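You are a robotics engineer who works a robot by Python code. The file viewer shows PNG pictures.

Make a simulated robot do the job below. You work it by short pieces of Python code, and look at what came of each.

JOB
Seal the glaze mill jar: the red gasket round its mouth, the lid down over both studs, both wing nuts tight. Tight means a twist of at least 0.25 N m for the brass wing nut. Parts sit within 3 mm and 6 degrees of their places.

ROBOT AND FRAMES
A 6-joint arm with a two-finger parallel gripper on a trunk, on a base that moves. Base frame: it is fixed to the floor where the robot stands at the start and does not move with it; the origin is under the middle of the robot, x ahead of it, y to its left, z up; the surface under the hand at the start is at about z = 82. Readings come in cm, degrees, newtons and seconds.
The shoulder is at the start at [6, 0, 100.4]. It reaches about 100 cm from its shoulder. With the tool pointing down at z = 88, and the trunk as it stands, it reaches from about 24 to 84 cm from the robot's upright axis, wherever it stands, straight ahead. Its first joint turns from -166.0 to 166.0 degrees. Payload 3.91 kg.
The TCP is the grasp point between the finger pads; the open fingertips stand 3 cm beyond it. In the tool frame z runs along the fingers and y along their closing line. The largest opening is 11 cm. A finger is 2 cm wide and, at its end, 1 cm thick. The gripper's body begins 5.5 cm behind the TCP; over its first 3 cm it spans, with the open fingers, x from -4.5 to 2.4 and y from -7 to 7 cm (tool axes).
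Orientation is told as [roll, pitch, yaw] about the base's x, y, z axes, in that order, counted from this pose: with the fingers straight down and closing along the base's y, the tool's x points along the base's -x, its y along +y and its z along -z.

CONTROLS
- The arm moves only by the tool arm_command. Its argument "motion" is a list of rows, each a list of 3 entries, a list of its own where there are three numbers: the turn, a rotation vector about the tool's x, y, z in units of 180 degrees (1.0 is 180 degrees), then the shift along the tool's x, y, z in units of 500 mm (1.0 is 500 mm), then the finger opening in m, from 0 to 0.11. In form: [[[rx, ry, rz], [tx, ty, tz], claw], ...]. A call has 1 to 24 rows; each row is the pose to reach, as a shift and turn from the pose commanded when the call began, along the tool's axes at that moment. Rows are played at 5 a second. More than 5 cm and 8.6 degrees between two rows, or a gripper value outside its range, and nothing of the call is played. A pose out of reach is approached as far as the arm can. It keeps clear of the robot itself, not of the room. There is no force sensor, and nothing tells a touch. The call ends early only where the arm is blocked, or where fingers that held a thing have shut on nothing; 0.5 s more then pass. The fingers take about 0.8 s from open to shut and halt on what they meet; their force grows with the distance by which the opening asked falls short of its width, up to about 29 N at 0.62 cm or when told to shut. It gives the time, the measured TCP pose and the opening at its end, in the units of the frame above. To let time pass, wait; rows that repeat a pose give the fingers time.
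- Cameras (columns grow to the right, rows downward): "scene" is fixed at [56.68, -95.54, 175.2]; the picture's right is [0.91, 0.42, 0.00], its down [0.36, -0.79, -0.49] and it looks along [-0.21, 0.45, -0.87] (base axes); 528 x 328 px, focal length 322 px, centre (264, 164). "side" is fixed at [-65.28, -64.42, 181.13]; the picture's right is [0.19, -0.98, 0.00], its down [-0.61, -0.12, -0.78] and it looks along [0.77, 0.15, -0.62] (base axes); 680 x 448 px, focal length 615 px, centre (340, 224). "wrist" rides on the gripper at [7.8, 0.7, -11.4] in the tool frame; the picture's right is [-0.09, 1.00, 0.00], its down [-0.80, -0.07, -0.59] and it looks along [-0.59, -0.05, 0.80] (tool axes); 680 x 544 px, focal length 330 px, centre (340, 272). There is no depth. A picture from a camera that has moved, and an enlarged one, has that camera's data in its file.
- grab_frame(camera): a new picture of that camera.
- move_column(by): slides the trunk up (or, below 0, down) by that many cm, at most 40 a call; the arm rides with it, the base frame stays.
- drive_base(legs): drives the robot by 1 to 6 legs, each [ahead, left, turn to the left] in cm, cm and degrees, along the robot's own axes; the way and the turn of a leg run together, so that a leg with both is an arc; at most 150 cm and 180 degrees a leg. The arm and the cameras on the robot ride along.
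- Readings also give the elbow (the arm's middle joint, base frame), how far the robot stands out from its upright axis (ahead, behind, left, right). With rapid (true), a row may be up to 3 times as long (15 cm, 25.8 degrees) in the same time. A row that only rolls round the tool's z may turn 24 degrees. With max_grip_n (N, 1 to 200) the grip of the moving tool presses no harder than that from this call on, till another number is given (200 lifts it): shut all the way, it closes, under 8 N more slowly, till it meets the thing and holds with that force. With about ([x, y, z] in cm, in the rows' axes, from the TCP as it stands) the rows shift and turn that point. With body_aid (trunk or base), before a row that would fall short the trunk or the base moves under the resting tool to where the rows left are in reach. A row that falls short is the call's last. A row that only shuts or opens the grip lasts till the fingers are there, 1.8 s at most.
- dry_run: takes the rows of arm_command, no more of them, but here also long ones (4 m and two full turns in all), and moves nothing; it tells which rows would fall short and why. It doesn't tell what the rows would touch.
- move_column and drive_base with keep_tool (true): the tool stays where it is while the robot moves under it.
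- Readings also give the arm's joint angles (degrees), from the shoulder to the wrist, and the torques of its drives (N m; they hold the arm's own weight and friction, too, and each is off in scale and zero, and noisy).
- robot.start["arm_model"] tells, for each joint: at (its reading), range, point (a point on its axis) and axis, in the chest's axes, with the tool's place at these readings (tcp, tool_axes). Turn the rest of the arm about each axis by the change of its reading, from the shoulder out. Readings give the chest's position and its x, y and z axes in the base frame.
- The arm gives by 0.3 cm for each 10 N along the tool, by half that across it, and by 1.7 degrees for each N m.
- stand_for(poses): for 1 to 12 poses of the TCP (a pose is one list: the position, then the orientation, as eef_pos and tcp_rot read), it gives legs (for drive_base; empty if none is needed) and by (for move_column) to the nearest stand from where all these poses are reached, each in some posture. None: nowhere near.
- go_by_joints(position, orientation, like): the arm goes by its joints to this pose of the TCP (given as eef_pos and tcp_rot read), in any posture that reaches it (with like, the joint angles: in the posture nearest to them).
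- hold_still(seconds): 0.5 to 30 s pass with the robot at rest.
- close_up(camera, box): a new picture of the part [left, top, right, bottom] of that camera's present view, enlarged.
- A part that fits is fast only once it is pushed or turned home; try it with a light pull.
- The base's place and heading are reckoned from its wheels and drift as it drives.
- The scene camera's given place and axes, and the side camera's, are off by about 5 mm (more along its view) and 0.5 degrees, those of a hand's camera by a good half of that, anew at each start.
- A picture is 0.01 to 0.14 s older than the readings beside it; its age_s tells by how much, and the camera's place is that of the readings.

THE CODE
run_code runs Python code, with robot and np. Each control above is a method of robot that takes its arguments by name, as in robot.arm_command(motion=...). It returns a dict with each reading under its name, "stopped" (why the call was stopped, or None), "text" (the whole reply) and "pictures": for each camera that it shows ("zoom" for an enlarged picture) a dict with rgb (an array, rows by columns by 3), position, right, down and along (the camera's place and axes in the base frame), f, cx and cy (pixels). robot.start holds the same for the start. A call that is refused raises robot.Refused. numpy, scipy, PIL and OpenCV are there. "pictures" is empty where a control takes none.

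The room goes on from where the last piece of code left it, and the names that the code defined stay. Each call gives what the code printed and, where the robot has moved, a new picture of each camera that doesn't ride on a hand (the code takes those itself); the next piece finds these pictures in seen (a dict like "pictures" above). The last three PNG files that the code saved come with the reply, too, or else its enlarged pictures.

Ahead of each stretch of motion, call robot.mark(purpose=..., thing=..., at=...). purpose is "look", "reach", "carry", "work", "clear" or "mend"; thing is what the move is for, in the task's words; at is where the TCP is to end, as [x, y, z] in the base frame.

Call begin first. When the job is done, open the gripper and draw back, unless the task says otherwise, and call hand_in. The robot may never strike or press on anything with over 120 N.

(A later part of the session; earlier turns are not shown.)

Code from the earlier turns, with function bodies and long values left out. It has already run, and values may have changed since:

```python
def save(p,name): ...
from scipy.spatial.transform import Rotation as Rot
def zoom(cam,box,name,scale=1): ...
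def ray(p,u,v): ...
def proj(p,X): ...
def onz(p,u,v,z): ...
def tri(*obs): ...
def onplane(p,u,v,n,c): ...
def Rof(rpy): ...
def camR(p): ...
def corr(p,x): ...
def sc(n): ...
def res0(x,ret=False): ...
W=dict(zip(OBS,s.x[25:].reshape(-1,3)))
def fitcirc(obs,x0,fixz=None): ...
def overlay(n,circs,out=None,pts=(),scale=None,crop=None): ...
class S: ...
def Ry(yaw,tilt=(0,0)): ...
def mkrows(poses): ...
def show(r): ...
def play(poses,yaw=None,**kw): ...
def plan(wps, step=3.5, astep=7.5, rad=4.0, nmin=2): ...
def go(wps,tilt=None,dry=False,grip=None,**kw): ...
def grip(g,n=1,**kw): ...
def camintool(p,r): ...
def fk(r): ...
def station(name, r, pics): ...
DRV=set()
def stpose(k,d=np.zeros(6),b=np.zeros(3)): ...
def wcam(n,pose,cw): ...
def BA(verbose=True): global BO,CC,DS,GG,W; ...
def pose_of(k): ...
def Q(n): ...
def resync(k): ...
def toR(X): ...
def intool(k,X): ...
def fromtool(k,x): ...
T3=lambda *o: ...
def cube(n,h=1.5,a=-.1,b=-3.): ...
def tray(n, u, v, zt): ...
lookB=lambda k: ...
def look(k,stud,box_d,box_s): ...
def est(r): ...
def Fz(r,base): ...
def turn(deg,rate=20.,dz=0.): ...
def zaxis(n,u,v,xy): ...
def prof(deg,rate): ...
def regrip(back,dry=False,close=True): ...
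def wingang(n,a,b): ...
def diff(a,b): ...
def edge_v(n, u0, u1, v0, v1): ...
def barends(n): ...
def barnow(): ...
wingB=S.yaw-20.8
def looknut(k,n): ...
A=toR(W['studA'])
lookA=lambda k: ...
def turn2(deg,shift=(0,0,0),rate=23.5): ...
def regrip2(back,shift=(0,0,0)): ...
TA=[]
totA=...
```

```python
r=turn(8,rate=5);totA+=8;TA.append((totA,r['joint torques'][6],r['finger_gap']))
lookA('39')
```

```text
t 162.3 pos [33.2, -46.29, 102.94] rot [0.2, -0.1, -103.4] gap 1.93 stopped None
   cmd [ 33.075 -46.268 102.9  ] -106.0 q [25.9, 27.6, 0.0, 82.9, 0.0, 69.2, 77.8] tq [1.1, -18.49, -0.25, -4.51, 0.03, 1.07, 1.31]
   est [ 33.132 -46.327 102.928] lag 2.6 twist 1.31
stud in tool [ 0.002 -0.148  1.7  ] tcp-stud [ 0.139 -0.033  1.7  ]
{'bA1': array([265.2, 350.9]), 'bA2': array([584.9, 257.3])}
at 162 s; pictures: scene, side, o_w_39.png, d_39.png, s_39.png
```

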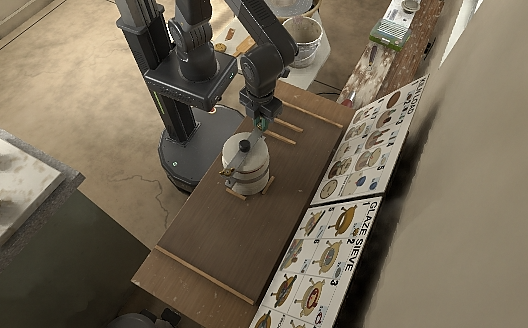

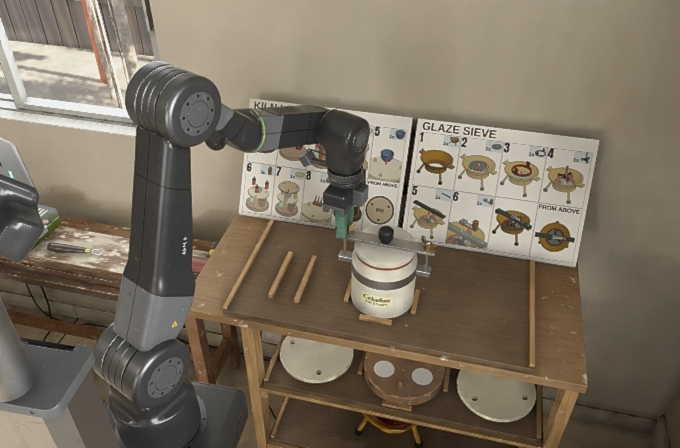

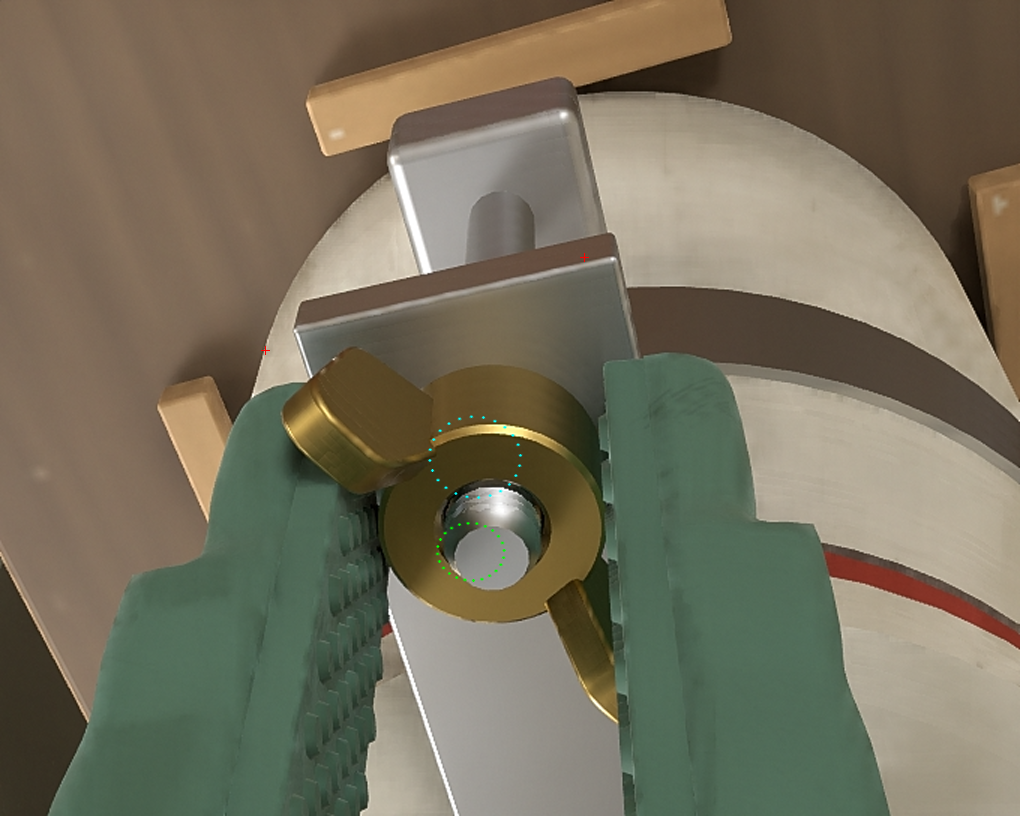

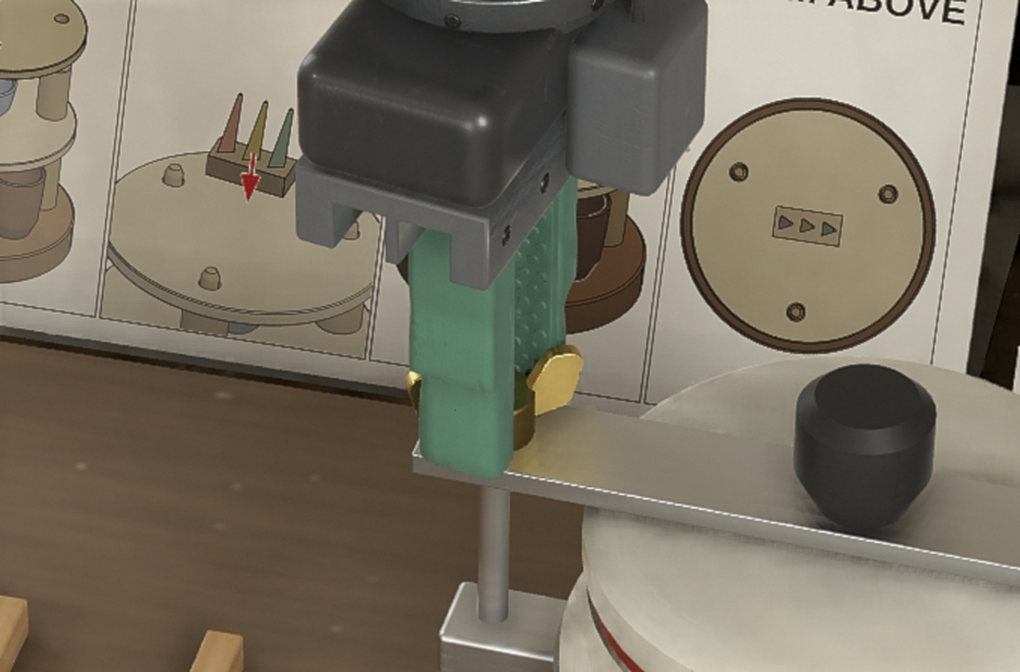

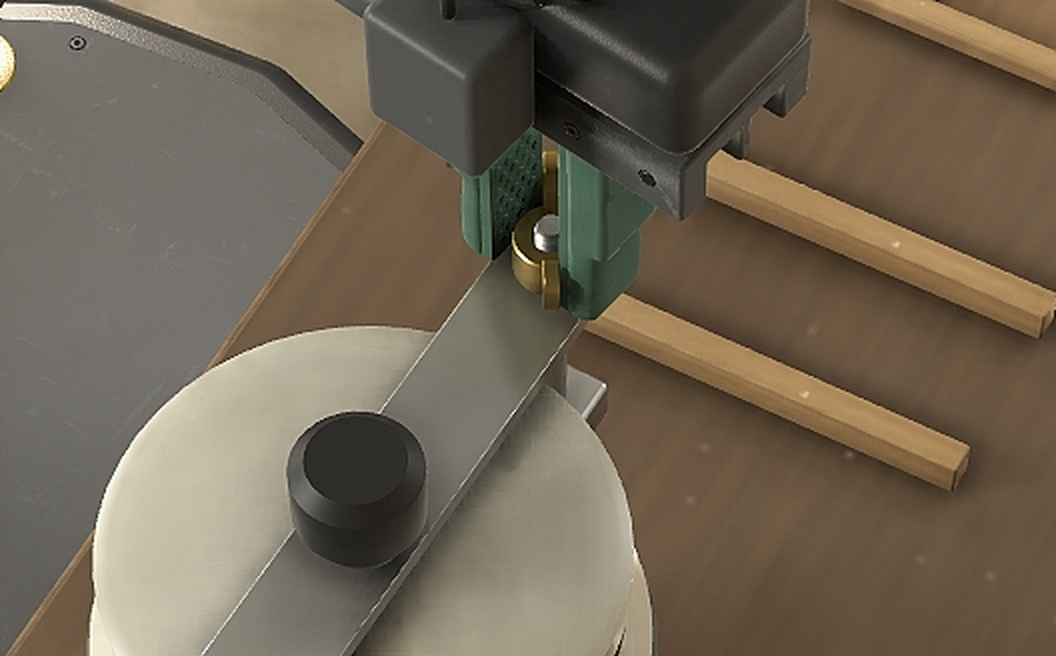

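```python
robot.mark(purpose='clear',thing='second wing nut',at=[A[0],A[1],108.5])
r=play([(S.p,Ry(S.yaw+2.5),0),(S.p,Ry(S.yaw+2.5),3.6)],yaw=S.yaw+2.5)
zoom('side',[375,205,488,280],'d_40',1.5);zoom('scene',[185,145,273,200],'s_40',2)
zoom('wrist',[245,140,425,290],'w_40',1.5);station('40',S.r,['w_40']);DRV.add('40')
```

```text
t 163.2 pos [33.04, -46.28, 102.99] rot [0.1, -0.1, -103.4] gap 3.65 stopped None
   cmd [ 33.075 -46.268 102.9  ] -103.5 q [25.9, 27.5, 0.0, 83.1, 0.1, 69.3, 77.8] tq [0.66, -17.46, -0.09, -7.06, -0.92, 0.05, 0.05]
at 163 s; pictures: scene, side, d_40.png, s_40.png, w_40.png
```

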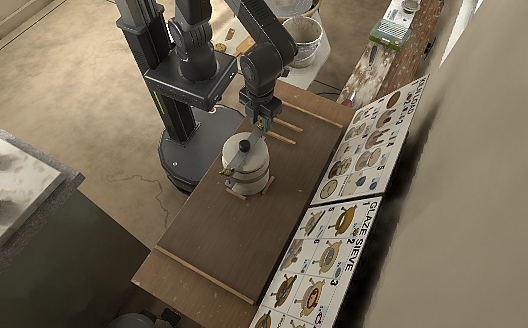

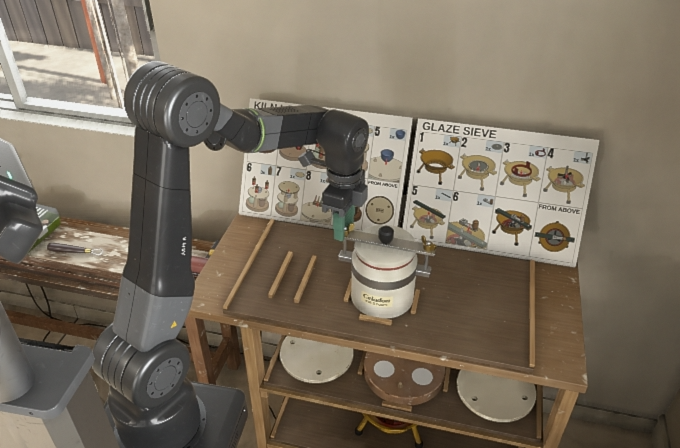

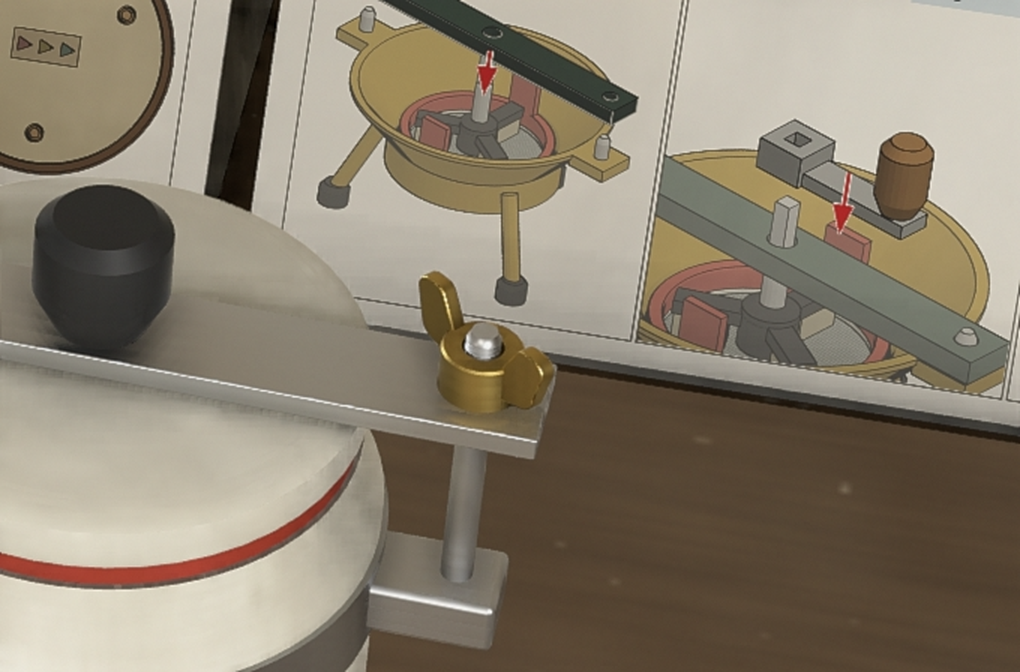

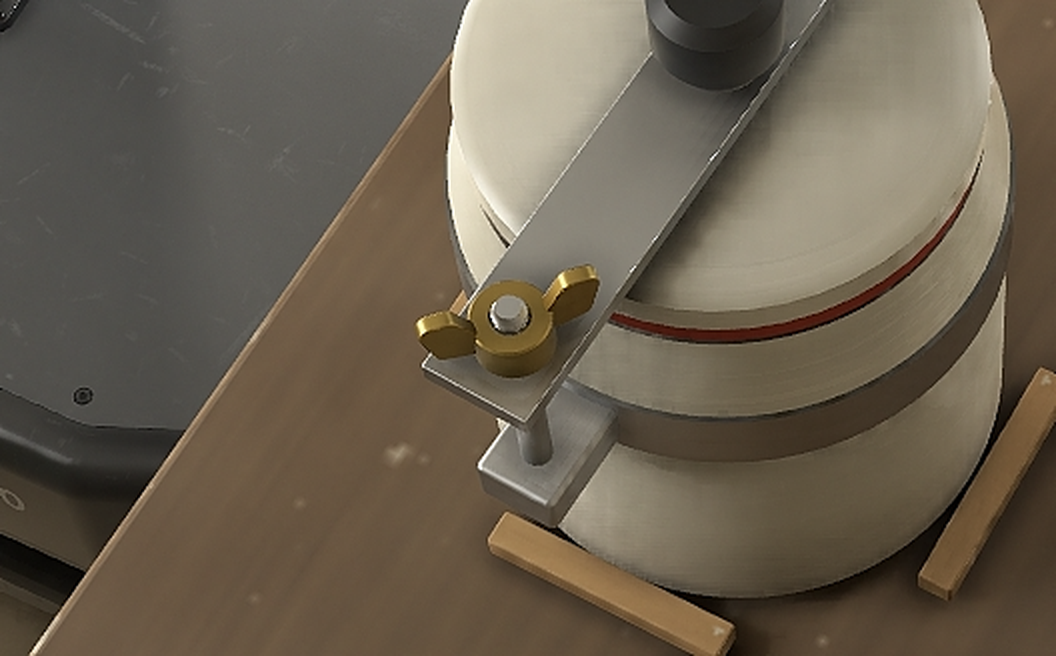

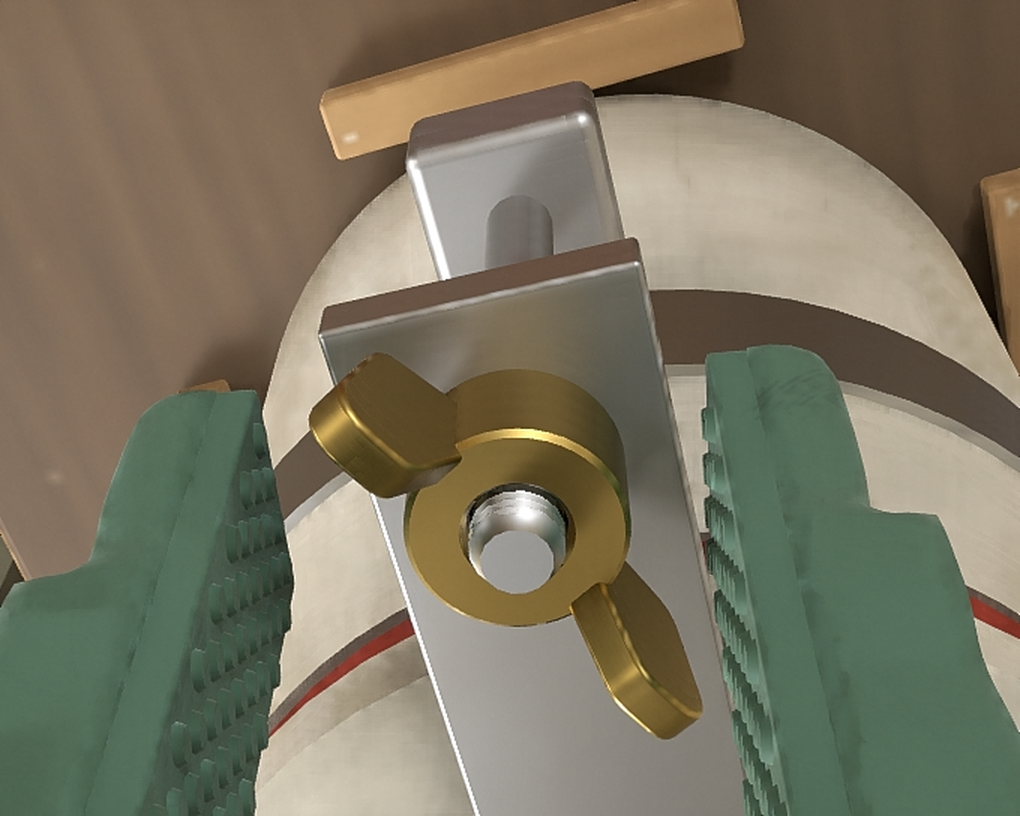

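```python
sB2=T3(('d_40',484,329),('s_40',508,305));print(sB2,W['studB'])
wa=onz(Q('s_40'),428/2,321/2,101.55);wb=onz(Q('s_40'),582/2,270/2,101.55);wd=np.degrees(np.arctan2(*(wa-wb)[[1,0]]));print(wd,wingB)
W['studB']=sB2[0];B=toR(sB2[0]);yB=wd-BO[2]-22
robot.mark(purpose='reach',thing='first wing nut',at=[B[0],B[1],102.9])
tb=B[:2]+[.06,.06]
wp=[[S.p[0],S.p[1],106,S.yaw,3.6],[S.p[0],S.p[1]-1.5,109,S.yaw-5,3.6],[tb[0],tb[1]+1.5,109,yB+5,3.6],[tb[0],tb[1],106,yB,3.6],[tb[0],tb[1],102.9,yB,3.6]]
print(plan(wp,rad=3,step=3))
r=go(wp,rad=3,step=3)
lookB('41')
```

```text
(array([ 31.729, -63.91 , 101.289]), [0.008507830703983628, 0.008507830703995052]) [ 32.1   -63.906 101.226]
-133.68880165886 -131.8
[[  33.075  -46.268  103.739 -103.5      3.6  ]
 [  33.075  -46.406  105.767 -103.959    3.6  ]
 [  33.045  -47.784  108.343 -108.399    3.6  ]
 [  32.856  -50.331  108.991 -115.891    3.6  ]
 [  32.635  -52.926  109.    -123.383    3.6  ]
 [  32.414  -55.523  109.    -130.875    3.6  ]
 [  32.193  -58.119  109.    -138.367    3.6  ]
 [  31.976  -60.708  108.905 -145.859    3.6  ]
 [  31.833  -63.056  107.566 -152.932    3.6  ]
 [  31.833  -63.81   105.097 -155.443    3.6  ]
 [  31.833  -63.842  103.499 -155.552    3.6  ]
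 [  31.833  -63.842  102.9   -155.552    3.6  ]]
t 165.9 pos [31.74, -64.04, 102.9] rot [0.0, -0.2, -155.1] gap 3.65 stopped None
   cmd [ 31.833 -63.842 102.9  ] -155.55 q [42.7, 40.7, 0.0, 61.9, 0.0, 77.5, 112.9] tq [0.59, -24.05, -0.75, -7.25, -0.92, -0.1, -0.06]
stud in tool [ 0.101 -0.135  1.564] tcp-stud [-0.031 -0.166  1.564]
{'bB1': array([585.9, 604.3]), 'bB2': array([719.1, 350.5])}
at 166 s; pictures: scene, side, o_w_41.png, d_41.png, s_41.png
```

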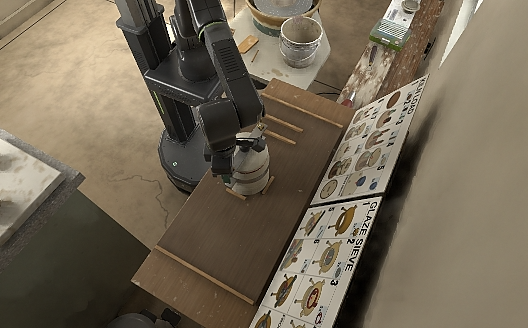

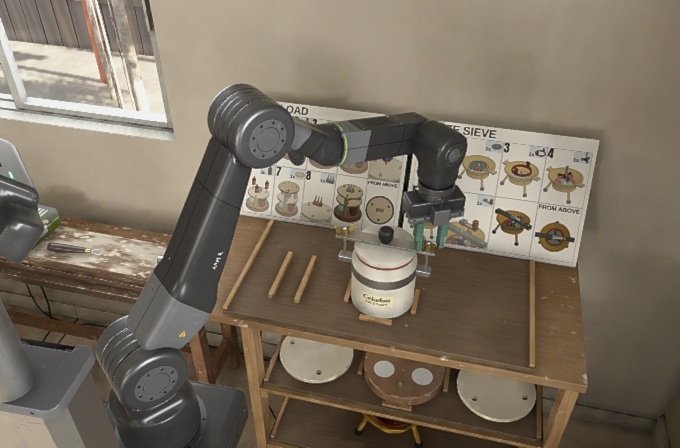

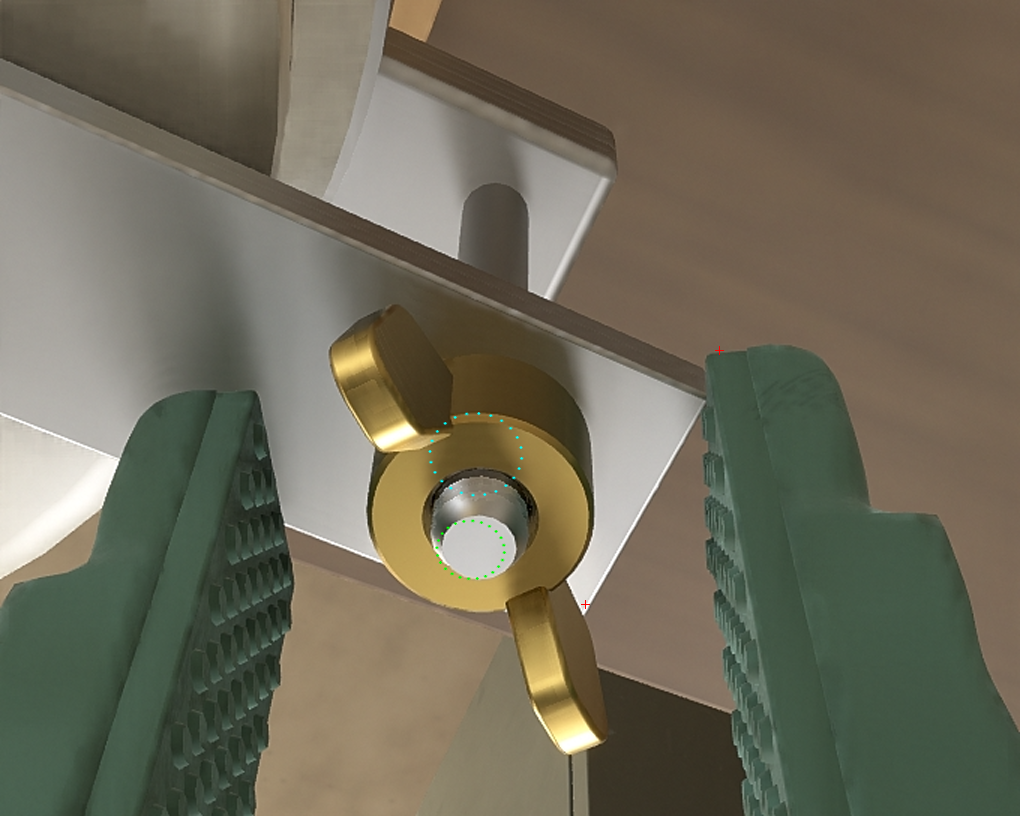

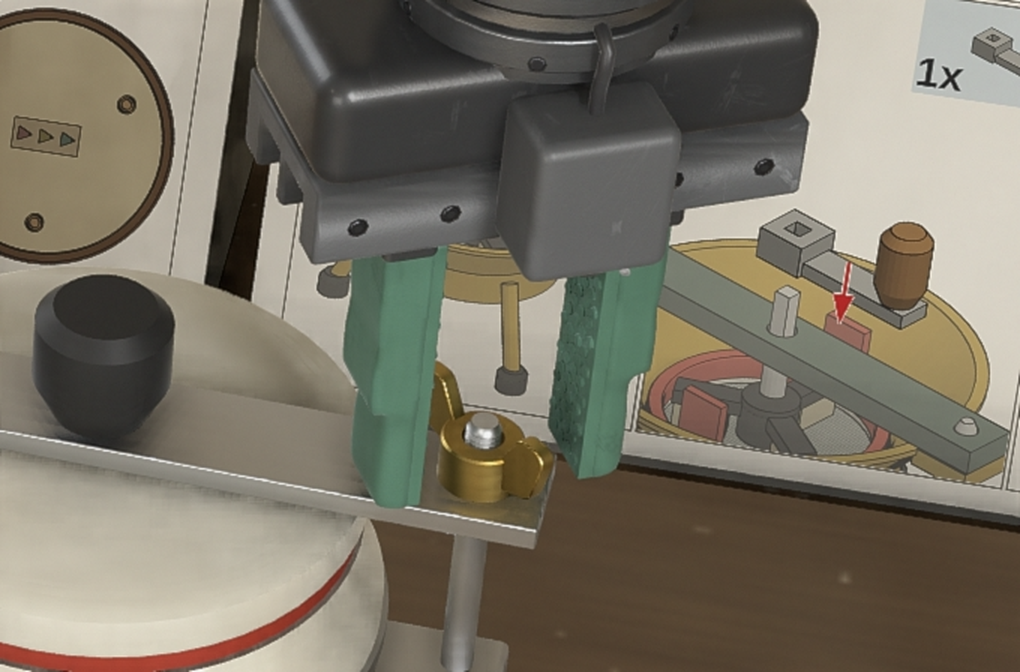

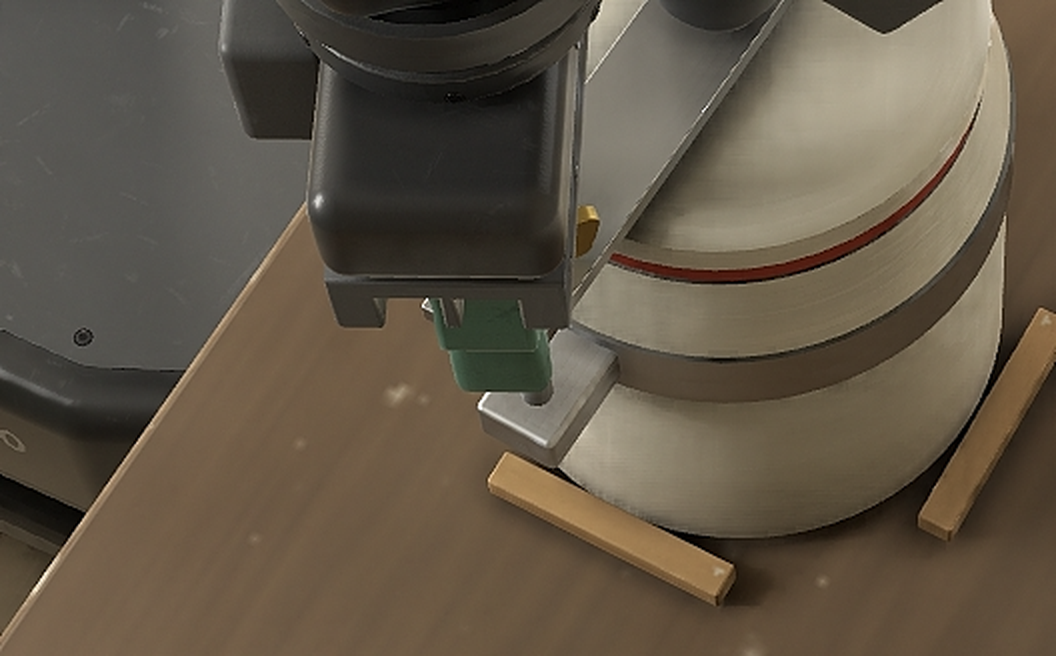

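```python
robot.mark(purpose='work',thing='first wing nut',at=[B[0],B[1],102.9])
pp=S.p+S.R@np.array([.06,-.05,0])
r=play([(pp,S.R,3.6),(pp,S.R,0)])
TB=[];a_=0
for d in (10,4,4,4,4,4,4):
    r=turn(d,rate=6);a_+=d;TB.append((a_,r['joint torques'][6],r['finger_gap']))
    if r['stopped'] or r['joint torques'][6]>.65 or r['finger_gap']>1.88:break
print(TB)
lookB('42')
```

```text
t 166.8 pos [31.71, -63.81, 103.05] rot [0.4, 0.0, -155.1] gap 1.7 stopped None
   cmd [ 31.867 -63.772 102.9  ] -155.55 q [42.5, 40.3, 0.0, 62.5, -0.3, 76.8, 113.1] tq [0.1, -23.53, -0.42, -6.93, -0.8, 0.07, 0.06]
t 167.7 pos [31.78, -63.86, 103.05] rot [0.4, -0.1, -164.6] gap 1.75 stopped None
   cmd [ 31.867 -63.772 102.9  ] -165.55 q [42.4, 40.3, 0.0, 62.5, -0.4, 76.8, 122.7] tq [0.16, -23.14, -0.14, -6.2, -0.62, 0.55, 0.3]
   est [ 31.772 -63.907 102.988] lag 0.95 twist 0.3
t 168.3 pos [31.74, -63.88, 103.05] rot [0.1, -0.1, -168.4] gap 1.77 stopped None
   cmd [ 31.867 -63.772 102.9  ] -169.55 q [42.5, 40.4, 0.0, 62.2, -0.2, 77.2, 126.4] tq [-0.13, -23.8, -0.48, -7.01, -0.21, 0.12, 0.5]
   est [ 31.729 -63.94  103.019] lag 1.15 twist 0.5
t 169.0 pos [31.76, -63.85, 103.21] rot [0.3, -0.1, -171.1] gap 1.83 stopped None
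   cmd [ 31.867 -63.772 102.9  ] -173.55 q [42.4, 40.4, 0.0, 62.3, -0.3, 77.1, 129.3] tq [-0.06, -23.83, -0.58, -6.46, 0.09, 0.31, 1.21]
   est [ 31.762 -63.898 103.075] lag 2.45 twist 1.21
[(10, 0.3, 1.75), (14, 0.5, 1.77), (18, 1.21, 1.83)]
stud in tool [-0.006  0.025  1.761] tcp-stud [0.006 0.035 1.761]
{'bB1': array([646.3, 570.2]), 'bB2': array([699.2, 290.9])}
at 169 s; pictures: scene, side, o_w_42.png, d_42.png, s_42.png
```

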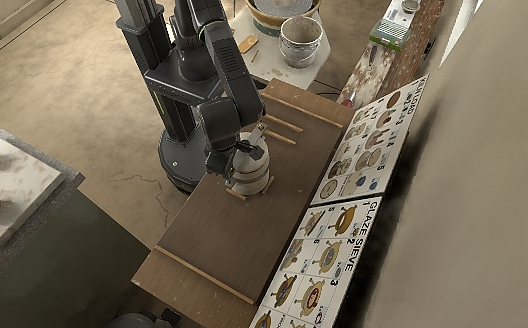

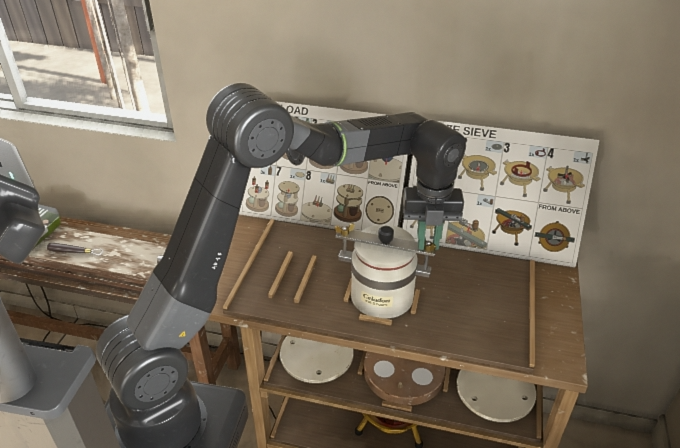

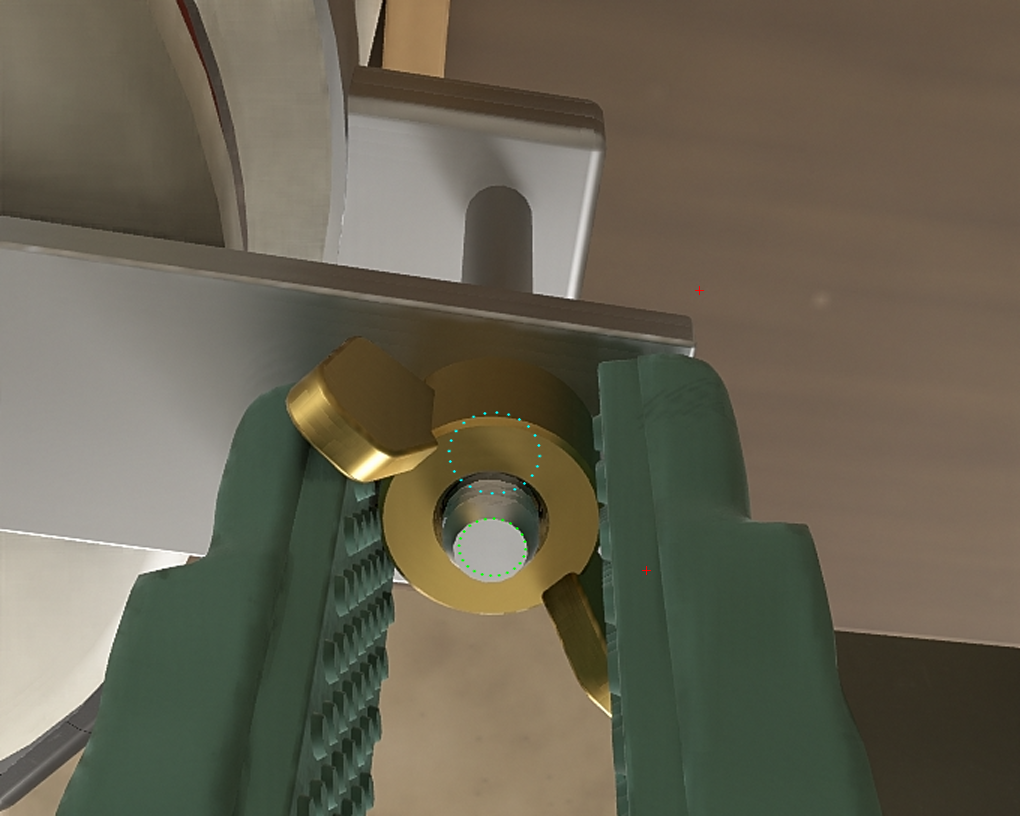

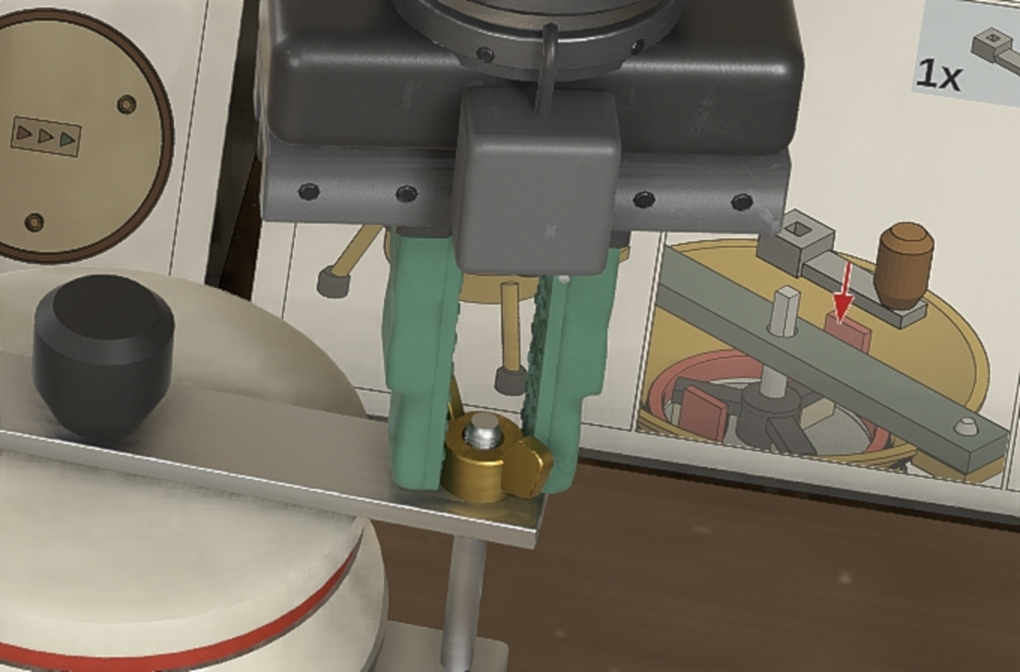

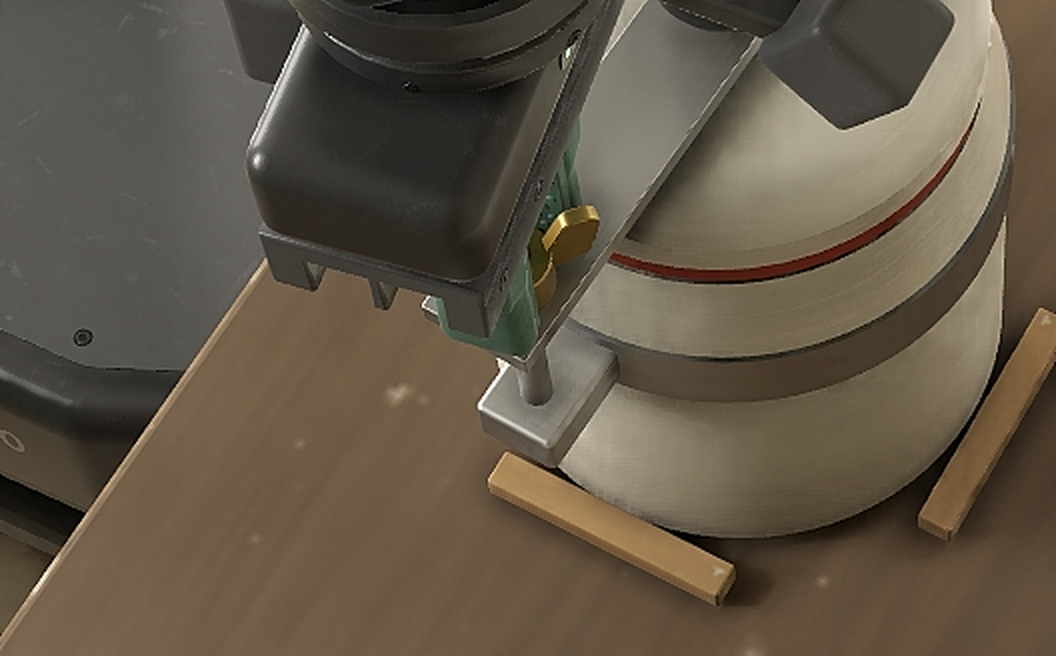

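```python
robot.mark(purpose='clear',thing='first wing nut',at=[24,-62,119])
r=play([(S.p,Ry(S.yaw+2.2),0),(S.p,Ry(S.yaw+2.2),4.5)],yaw=S.yaw+2.2)
r=go([[S.p[0],S.p[1],110,S.yaw,7],[24,-62,119,S.yaw,11]],rad=3)
zoom('side',[328,208,442,288],'d_end',1.5);zoom('scene',[200,118,295,198],'s_end',2)
zoom('side',[230,190,570,380],'d_all',1.5)
```

```text
t 169.8 pos [31.8, -63.66, 103.0] rot [0.3, -0.1, -171.0] gap 4.53 stopped None
   cmd [ 31.867 -63.772 102.9  ] -171.35 q [42.4, 40.4, 0.0, 62.3, -0.3, 77.2, 129.2] tq [1.56, -22.88, 0.03, -7.71, -0.8, 0.04, 0.05]
t 172.0 pos [23.89, -61.98, 119.17] rot [0.2, -0.1, -171.3] gap 11.01 stopped None
   cmd [ 24. -62. 119.] -171.35 q [46.8, 27.4, 0.0, 56.5, -0.3, 95.8, 124.8] tq [0.42, -19.01, 0.04, -7.67, -0.99, -0.06, 0.11]
at 172 s; pictures: scene, side, d_end.png, s_end.png, d_all.png
```

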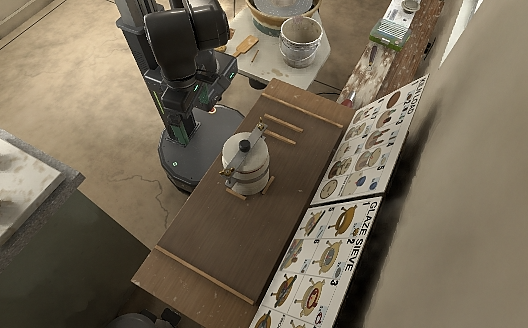

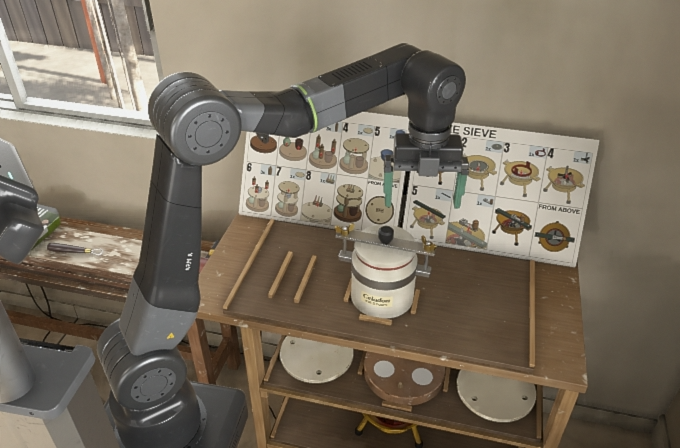

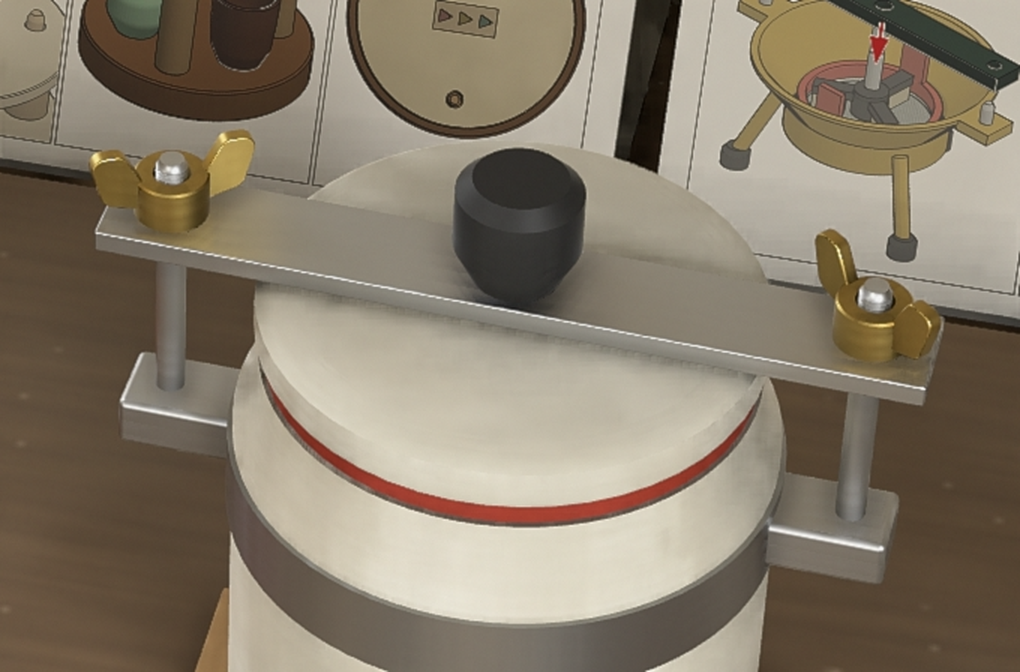

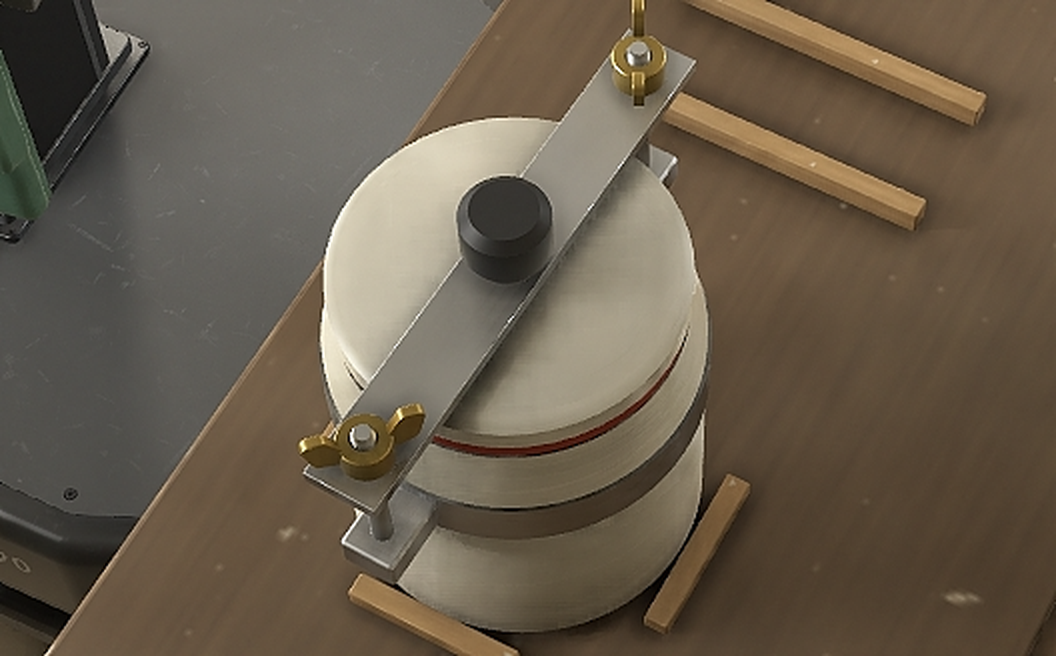

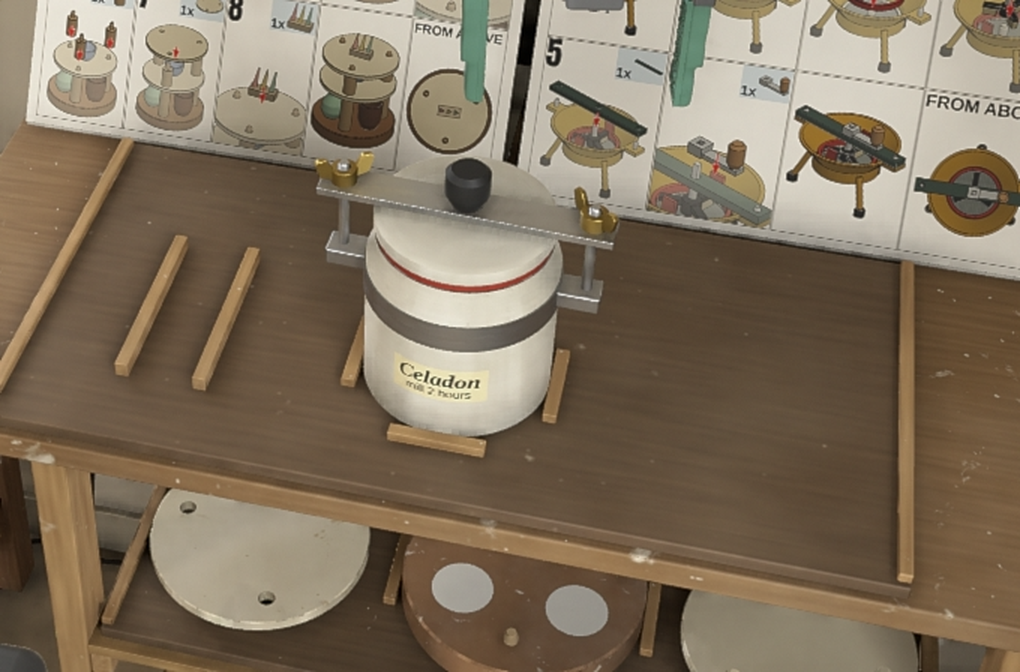

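Request:
hand_in()

```text
Handed in.
```

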